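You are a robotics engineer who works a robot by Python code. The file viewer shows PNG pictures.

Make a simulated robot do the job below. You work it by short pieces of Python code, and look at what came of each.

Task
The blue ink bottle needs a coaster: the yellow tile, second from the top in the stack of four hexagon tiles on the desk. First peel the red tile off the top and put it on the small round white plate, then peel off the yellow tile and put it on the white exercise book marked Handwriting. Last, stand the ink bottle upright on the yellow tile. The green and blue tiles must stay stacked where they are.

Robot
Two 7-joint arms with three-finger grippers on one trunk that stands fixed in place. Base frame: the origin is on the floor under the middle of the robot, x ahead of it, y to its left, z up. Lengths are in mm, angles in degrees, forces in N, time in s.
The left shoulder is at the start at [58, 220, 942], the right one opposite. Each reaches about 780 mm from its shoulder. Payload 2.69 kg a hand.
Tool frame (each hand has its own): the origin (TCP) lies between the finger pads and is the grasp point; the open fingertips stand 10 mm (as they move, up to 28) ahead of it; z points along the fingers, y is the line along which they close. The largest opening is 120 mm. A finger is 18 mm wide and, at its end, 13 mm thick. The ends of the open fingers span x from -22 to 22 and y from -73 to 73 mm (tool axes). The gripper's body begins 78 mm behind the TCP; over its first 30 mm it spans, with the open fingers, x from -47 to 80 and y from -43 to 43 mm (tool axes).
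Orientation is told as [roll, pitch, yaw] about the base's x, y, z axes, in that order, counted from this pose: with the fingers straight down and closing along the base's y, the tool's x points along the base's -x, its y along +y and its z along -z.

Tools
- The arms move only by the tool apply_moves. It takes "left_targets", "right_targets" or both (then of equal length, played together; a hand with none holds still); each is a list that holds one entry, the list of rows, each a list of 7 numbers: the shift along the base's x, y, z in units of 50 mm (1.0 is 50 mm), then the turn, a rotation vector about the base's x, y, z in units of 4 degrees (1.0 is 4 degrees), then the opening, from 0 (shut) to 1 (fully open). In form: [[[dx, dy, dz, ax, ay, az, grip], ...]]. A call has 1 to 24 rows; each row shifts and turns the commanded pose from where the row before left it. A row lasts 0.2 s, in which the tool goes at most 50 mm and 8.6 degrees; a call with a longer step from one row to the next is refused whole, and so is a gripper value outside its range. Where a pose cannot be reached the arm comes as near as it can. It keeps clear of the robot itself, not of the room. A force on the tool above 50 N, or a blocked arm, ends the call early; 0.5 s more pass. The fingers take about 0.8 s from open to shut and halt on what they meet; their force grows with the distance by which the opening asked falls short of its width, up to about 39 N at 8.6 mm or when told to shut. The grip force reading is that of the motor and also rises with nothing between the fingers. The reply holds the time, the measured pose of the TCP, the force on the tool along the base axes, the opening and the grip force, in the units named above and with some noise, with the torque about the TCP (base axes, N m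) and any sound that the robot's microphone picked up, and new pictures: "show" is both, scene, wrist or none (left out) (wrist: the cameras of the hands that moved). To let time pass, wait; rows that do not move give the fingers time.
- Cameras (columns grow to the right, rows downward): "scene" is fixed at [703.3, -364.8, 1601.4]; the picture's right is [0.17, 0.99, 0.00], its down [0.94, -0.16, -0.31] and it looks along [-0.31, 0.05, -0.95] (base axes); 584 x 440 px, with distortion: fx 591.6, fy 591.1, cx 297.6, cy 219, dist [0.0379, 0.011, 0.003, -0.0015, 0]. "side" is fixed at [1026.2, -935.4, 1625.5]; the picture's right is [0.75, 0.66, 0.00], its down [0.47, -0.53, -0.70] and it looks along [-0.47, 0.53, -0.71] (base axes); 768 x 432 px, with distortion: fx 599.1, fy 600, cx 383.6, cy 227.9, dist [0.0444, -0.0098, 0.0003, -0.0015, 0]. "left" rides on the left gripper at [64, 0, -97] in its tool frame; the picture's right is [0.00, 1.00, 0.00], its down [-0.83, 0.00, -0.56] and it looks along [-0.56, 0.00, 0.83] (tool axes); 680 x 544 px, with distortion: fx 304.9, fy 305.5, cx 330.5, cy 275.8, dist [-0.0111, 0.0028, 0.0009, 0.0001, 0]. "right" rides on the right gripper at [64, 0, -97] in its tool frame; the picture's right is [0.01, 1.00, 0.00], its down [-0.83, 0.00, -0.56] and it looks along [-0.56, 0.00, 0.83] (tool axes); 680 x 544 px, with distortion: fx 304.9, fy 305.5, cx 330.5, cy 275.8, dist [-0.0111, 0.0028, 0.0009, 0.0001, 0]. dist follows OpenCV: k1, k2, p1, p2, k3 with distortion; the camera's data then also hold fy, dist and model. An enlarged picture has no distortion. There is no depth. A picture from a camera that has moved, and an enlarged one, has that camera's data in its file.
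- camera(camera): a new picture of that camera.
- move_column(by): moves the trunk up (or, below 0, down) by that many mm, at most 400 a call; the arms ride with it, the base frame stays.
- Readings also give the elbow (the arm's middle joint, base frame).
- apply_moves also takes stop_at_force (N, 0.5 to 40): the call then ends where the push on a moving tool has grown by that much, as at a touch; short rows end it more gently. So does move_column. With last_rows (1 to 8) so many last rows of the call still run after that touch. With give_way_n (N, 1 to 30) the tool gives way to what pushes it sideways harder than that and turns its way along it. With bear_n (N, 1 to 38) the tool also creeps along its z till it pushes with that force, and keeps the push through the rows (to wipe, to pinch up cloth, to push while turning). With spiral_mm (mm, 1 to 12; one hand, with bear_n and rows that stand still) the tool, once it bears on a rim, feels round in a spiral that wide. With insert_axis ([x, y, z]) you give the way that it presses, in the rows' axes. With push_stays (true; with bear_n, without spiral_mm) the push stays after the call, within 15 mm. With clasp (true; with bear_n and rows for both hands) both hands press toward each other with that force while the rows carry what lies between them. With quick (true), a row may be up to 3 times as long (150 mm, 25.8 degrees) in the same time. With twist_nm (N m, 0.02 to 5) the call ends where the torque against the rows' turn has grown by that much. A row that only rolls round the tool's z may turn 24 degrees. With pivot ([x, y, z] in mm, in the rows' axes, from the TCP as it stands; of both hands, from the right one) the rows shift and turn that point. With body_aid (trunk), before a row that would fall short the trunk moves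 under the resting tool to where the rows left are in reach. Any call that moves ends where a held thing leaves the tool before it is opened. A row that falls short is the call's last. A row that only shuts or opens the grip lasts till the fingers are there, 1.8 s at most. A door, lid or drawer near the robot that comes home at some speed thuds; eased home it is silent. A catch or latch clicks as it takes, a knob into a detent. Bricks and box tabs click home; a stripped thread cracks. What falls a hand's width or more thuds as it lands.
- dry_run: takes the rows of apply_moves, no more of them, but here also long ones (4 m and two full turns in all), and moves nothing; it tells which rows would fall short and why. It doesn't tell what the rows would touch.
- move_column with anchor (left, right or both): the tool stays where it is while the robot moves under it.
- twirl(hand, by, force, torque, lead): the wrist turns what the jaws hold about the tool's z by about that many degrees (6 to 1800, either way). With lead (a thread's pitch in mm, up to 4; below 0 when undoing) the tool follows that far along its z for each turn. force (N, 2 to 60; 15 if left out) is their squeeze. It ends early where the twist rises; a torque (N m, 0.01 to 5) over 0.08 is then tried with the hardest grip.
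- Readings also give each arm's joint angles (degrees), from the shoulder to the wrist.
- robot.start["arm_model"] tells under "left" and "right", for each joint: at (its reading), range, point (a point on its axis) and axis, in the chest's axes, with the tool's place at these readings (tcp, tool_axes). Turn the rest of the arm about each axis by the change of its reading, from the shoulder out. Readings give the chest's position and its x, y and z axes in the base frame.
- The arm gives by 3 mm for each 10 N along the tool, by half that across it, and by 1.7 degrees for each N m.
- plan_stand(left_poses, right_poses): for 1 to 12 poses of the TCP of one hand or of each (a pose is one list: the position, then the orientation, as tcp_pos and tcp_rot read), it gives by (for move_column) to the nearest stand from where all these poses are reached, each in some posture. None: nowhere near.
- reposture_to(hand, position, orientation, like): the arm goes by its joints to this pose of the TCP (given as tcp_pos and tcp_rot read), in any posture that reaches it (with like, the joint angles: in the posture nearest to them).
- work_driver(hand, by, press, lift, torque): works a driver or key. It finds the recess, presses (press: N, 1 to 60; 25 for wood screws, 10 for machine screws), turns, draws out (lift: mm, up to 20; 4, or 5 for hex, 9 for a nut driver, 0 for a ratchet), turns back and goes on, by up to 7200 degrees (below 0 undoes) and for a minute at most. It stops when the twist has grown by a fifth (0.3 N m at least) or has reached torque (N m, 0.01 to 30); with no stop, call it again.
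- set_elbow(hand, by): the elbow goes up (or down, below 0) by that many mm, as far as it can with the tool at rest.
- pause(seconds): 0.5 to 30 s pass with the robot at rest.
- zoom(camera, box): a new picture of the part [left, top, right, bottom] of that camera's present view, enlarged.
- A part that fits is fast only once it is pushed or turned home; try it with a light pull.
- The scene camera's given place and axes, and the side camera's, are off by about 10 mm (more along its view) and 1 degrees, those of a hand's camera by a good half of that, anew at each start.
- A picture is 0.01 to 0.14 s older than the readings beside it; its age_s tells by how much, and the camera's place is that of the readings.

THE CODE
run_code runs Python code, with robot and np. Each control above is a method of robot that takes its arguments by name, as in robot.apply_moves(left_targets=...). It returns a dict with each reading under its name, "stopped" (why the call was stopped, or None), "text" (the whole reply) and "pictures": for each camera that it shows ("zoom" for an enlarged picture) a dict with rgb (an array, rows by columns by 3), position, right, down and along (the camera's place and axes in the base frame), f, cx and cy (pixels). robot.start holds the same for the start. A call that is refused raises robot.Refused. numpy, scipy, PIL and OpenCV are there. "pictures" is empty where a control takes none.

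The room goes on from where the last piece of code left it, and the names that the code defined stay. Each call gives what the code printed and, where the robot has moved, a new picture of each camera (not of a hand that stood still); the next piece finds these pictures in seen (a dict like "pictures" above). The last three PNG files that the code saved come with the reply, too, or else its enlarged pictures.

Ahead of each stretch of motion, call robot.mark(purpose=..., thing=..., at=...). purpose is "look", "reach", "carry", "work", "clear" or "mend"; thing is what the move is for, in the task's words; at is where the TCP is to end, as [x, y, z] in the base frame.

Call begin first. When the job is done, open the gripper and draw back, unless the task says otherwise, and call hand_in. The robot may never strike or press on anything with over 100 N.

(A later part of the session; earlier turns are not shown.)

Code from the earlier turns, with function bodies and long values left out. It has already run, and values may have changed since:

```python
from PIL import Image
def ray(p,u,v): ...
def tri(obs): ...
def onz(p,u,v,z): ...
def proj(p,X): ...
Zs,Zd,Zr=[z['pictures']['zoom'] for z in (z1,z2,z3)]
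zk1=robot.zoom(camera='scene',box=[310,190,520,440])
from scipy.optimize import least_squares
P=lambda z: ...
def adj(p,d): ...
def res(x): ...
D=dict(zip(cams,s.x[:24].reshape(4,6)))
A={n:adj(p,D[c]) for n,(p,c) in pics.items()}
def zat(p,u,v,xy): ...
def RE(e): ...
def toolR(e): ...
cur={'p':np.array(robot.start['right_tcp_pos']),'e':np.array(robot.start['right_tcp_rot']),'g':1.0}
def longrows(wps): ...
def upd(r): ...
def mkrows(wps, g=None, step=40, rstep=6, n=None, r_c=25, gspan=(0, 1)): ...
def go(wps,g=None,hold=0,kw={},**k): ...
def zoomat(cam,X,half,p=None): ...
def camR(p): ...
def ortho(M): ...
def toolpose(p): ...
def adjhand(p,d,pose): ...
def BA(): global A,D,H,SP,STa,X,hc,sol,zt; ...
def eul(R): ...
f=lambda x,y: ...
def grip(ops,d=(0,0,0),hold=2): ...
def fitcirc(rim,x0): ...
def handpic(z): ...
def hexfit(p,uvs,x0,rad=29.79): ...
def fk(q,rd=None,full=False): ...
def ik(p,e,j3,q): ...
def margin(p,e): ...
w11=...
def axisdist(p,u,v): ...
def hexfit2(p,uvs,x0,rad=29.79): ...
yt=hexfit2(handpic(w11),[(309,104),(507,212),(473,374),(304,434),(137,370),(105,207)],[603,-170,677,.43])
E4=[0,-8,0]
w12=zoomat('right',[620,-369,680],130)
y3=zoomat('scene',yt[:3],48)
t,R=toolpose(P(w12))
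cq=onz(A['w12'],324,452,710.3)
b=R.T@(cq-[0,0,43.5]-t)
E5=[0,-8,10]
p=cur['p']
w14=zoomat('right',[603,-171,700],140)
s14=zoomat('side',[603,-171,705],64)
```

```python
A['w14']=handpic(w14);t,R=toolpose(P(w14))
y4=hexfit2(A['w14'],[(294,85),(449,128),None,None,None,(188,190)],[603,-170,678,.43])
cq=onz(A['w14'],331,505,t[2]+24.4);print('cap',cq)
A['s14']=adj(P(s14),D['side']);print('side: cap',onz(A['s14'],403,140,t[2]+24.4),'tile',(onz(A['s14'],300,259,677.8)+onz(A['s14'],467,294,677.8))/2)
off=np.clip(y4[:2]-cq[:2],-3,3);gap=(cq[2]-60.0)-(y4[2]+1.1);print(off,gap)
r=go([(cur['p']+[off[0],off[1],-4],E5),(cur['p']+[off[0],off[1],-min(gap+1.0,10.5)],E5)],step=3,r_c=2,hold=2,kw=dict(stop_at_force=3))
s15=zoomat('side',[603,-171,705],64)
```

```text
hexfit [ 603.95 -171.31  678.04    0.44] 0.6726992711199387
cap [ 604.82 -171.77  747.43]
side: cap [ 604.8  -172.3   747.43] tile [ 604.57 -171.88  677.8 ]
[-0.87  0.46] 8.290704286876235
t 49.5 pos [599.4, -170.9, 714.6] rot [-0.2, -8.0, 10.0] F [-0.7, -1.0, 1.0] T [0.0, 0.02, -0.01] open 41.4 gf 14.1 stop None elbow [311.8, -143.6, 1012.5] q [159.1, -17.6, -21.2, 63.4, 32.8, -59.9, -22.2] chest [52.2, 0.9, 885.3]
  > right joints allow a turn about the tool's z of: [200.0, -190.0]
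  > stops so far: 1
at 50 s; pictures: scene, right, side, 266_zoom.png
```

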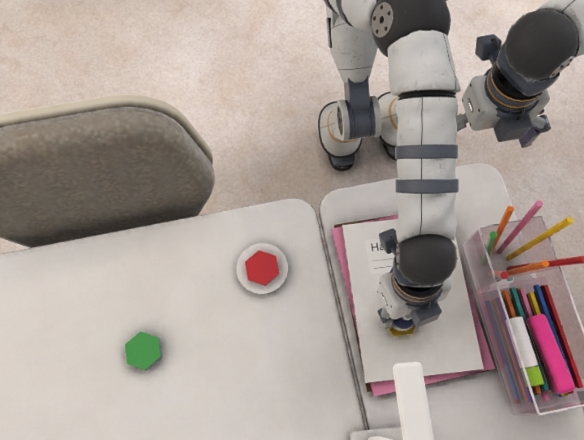

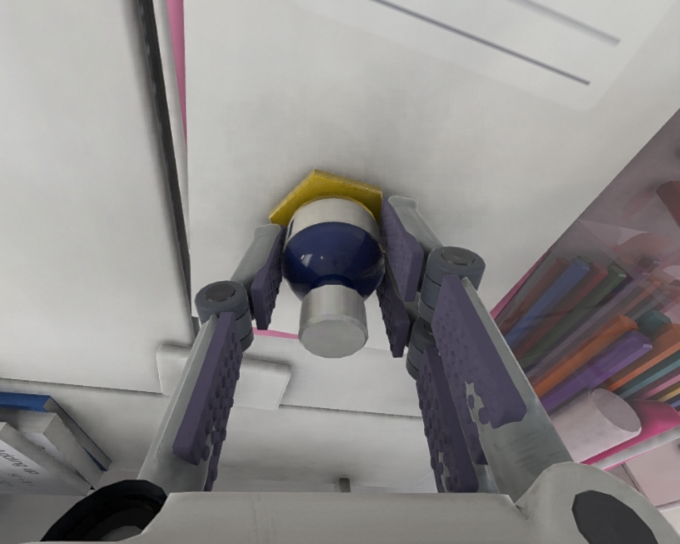

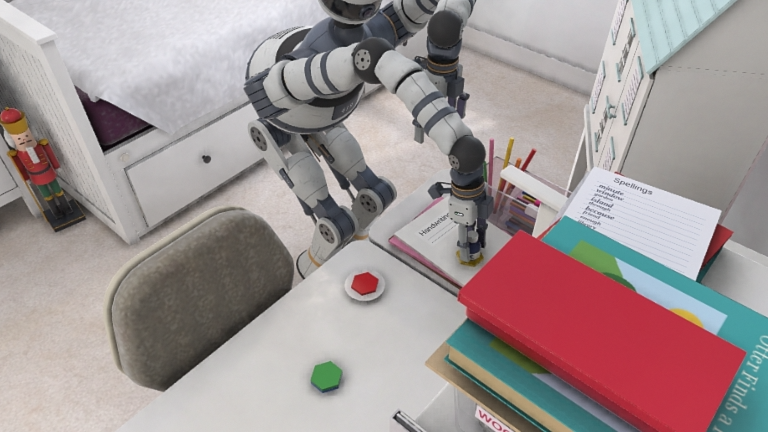

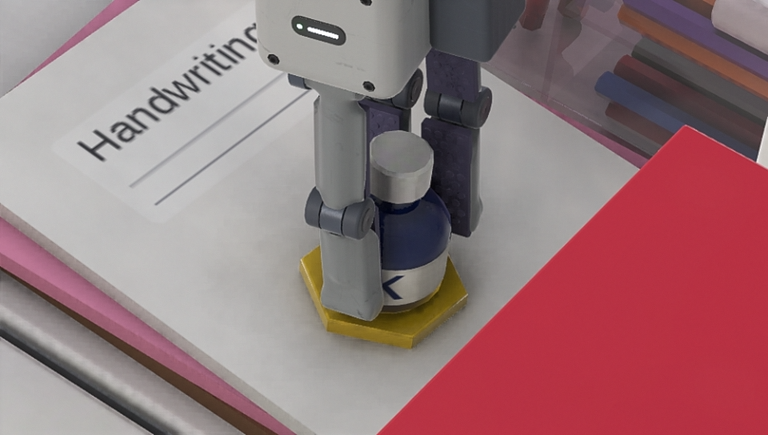

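```python
p=cur['p'].copy();E6=[0,-5,5]
cands=[[([p[0],p[1],800],E6),([585,-290,815],E6)],[([p[0],p[1],795],E6),([595,-280,805],E6)],[([p[0],p[1],815],E6)]]
ok=None
for c_ in cands:
    rows,_=mkrows(c_,step=32,r_c=15);d=robot.dry_run(right_targets=[rows])['text'];print(d)
    if 'every row is in reach' in d: ok=c_;break
if ok:
    robot.mark(purpose='clear',thing='ink bottle',at=[float(v) for v in ok[-1][0]])
    r=grip([44,52,64],hold=0)
    r=go(ok,g=1.0,step=32,r_c=15,hold=1)
    f1=zoomat('side',[603,-171,700],64)
    f2=zoomat('side',[525,-470,660],110)
    f3=robot.zoom(camera='left',box=[175,310,305,430])
```

```text
every row is in reach
t 50.7 pos [599.3, -170.9, 714.4] rot [-0.2, -8.0, 10.0] F [0.5, 0.3, -0.2] T [0.0, -0.01, -0.01] open 63.9 gf 0.0 stop None elbow [311.8, -143.6, 1012.5] q [159.2, -17.6, -21.2, 63.4, 32.8, -59.9, -22.2] chest [52.3, 0.9, 885.2]
  > right joints allow a turn about the tool's z of: [200.0, -190.0]
  > stops so far: 1
t 53.3 pos [586.3, -290.1, 815.3] rot [-0.2, -4.9, 5.2] F [0.1, 0.4, 0.4] T [0.02, 0.0, 0.01] open 119.8 gf 0.1 stop None elbow [307.6, -216.8, 1045.4] q [164.6, -3.6, -26.8, 52.5, 24.5, -77.8, -24.1] chest [52.3, 0.9, 885.2]
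  > right joints allow a turn about the tool's z of: [210.0, -170.0]
  > stops so far: 1
at 53 s; pictures: scene, right, side, 272_zoom.png, 273_zoom.png, 274_zoom.png
```

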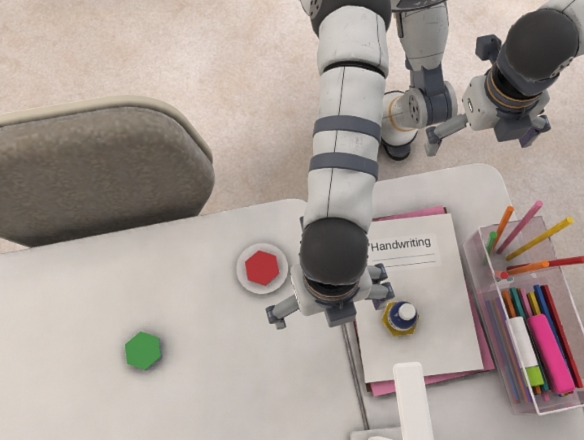

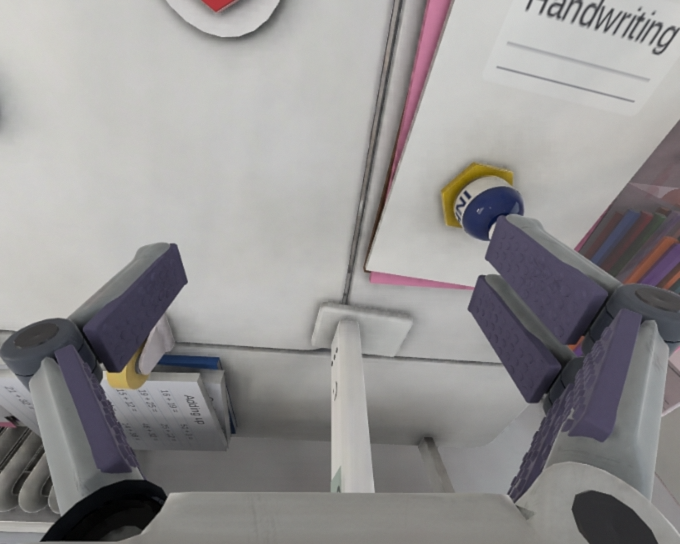

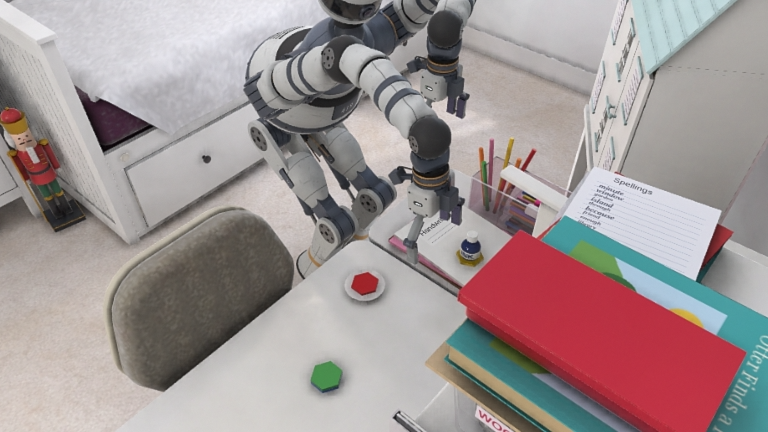

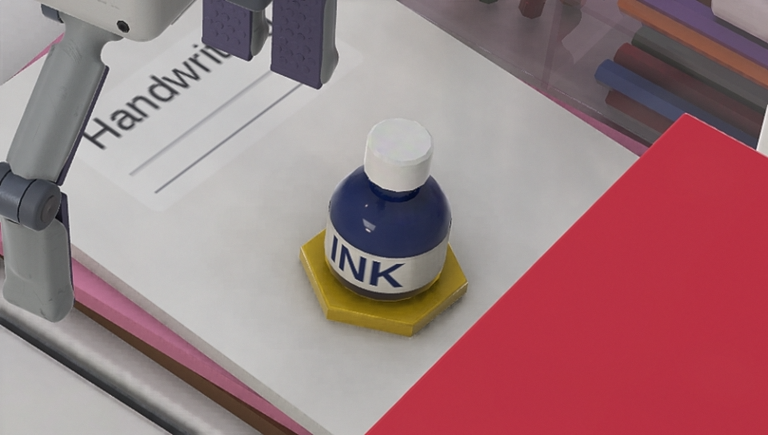

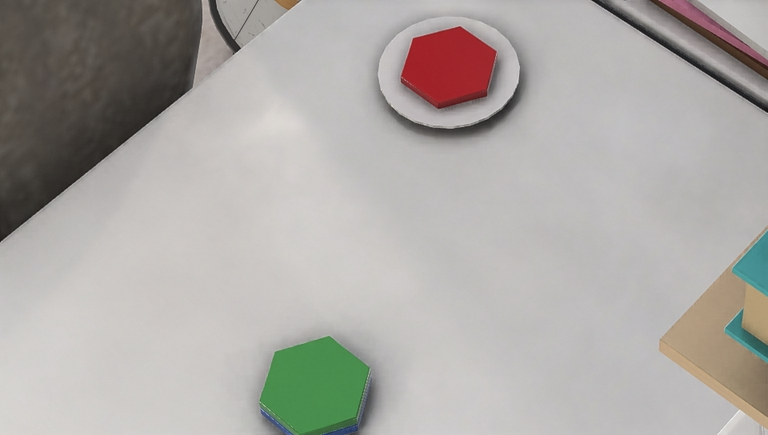

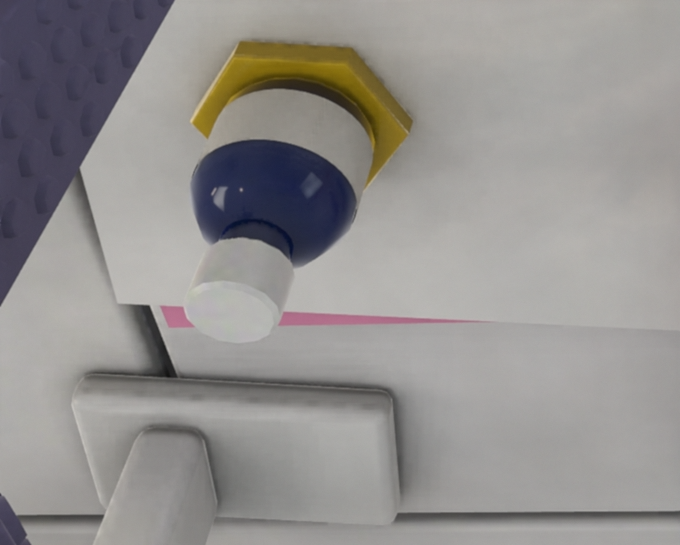

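```python
g1=robot.zoom(camera='side',box=[290,340,365,410])
g2=robot.zoom(camera='scene',box=[310,190,520,440])
Image.fromarray(np.hstack([Zd['rgb'][:,230:530],P(g1)['rgb'][:,230:530]])).save('stack_cmp.png')
Image.fromarray(np.hstack([P(zk1)['rgb'],P(g2)['rgb']])).save('book_cmp.png')
```

```text
at 53 s; pictures: stack_cmp.png, book_cmp.png
```

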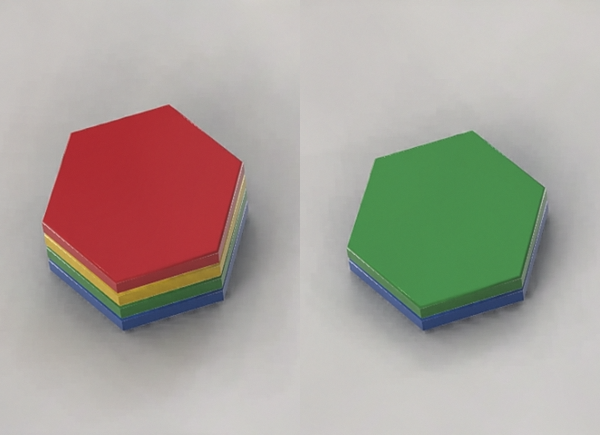

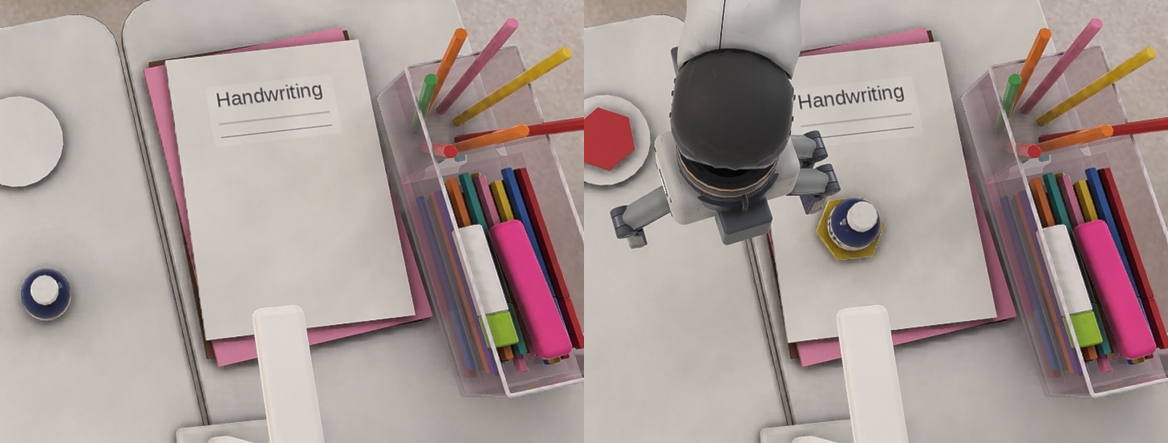

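Request:
hand_in()

```text
Handed in.
```

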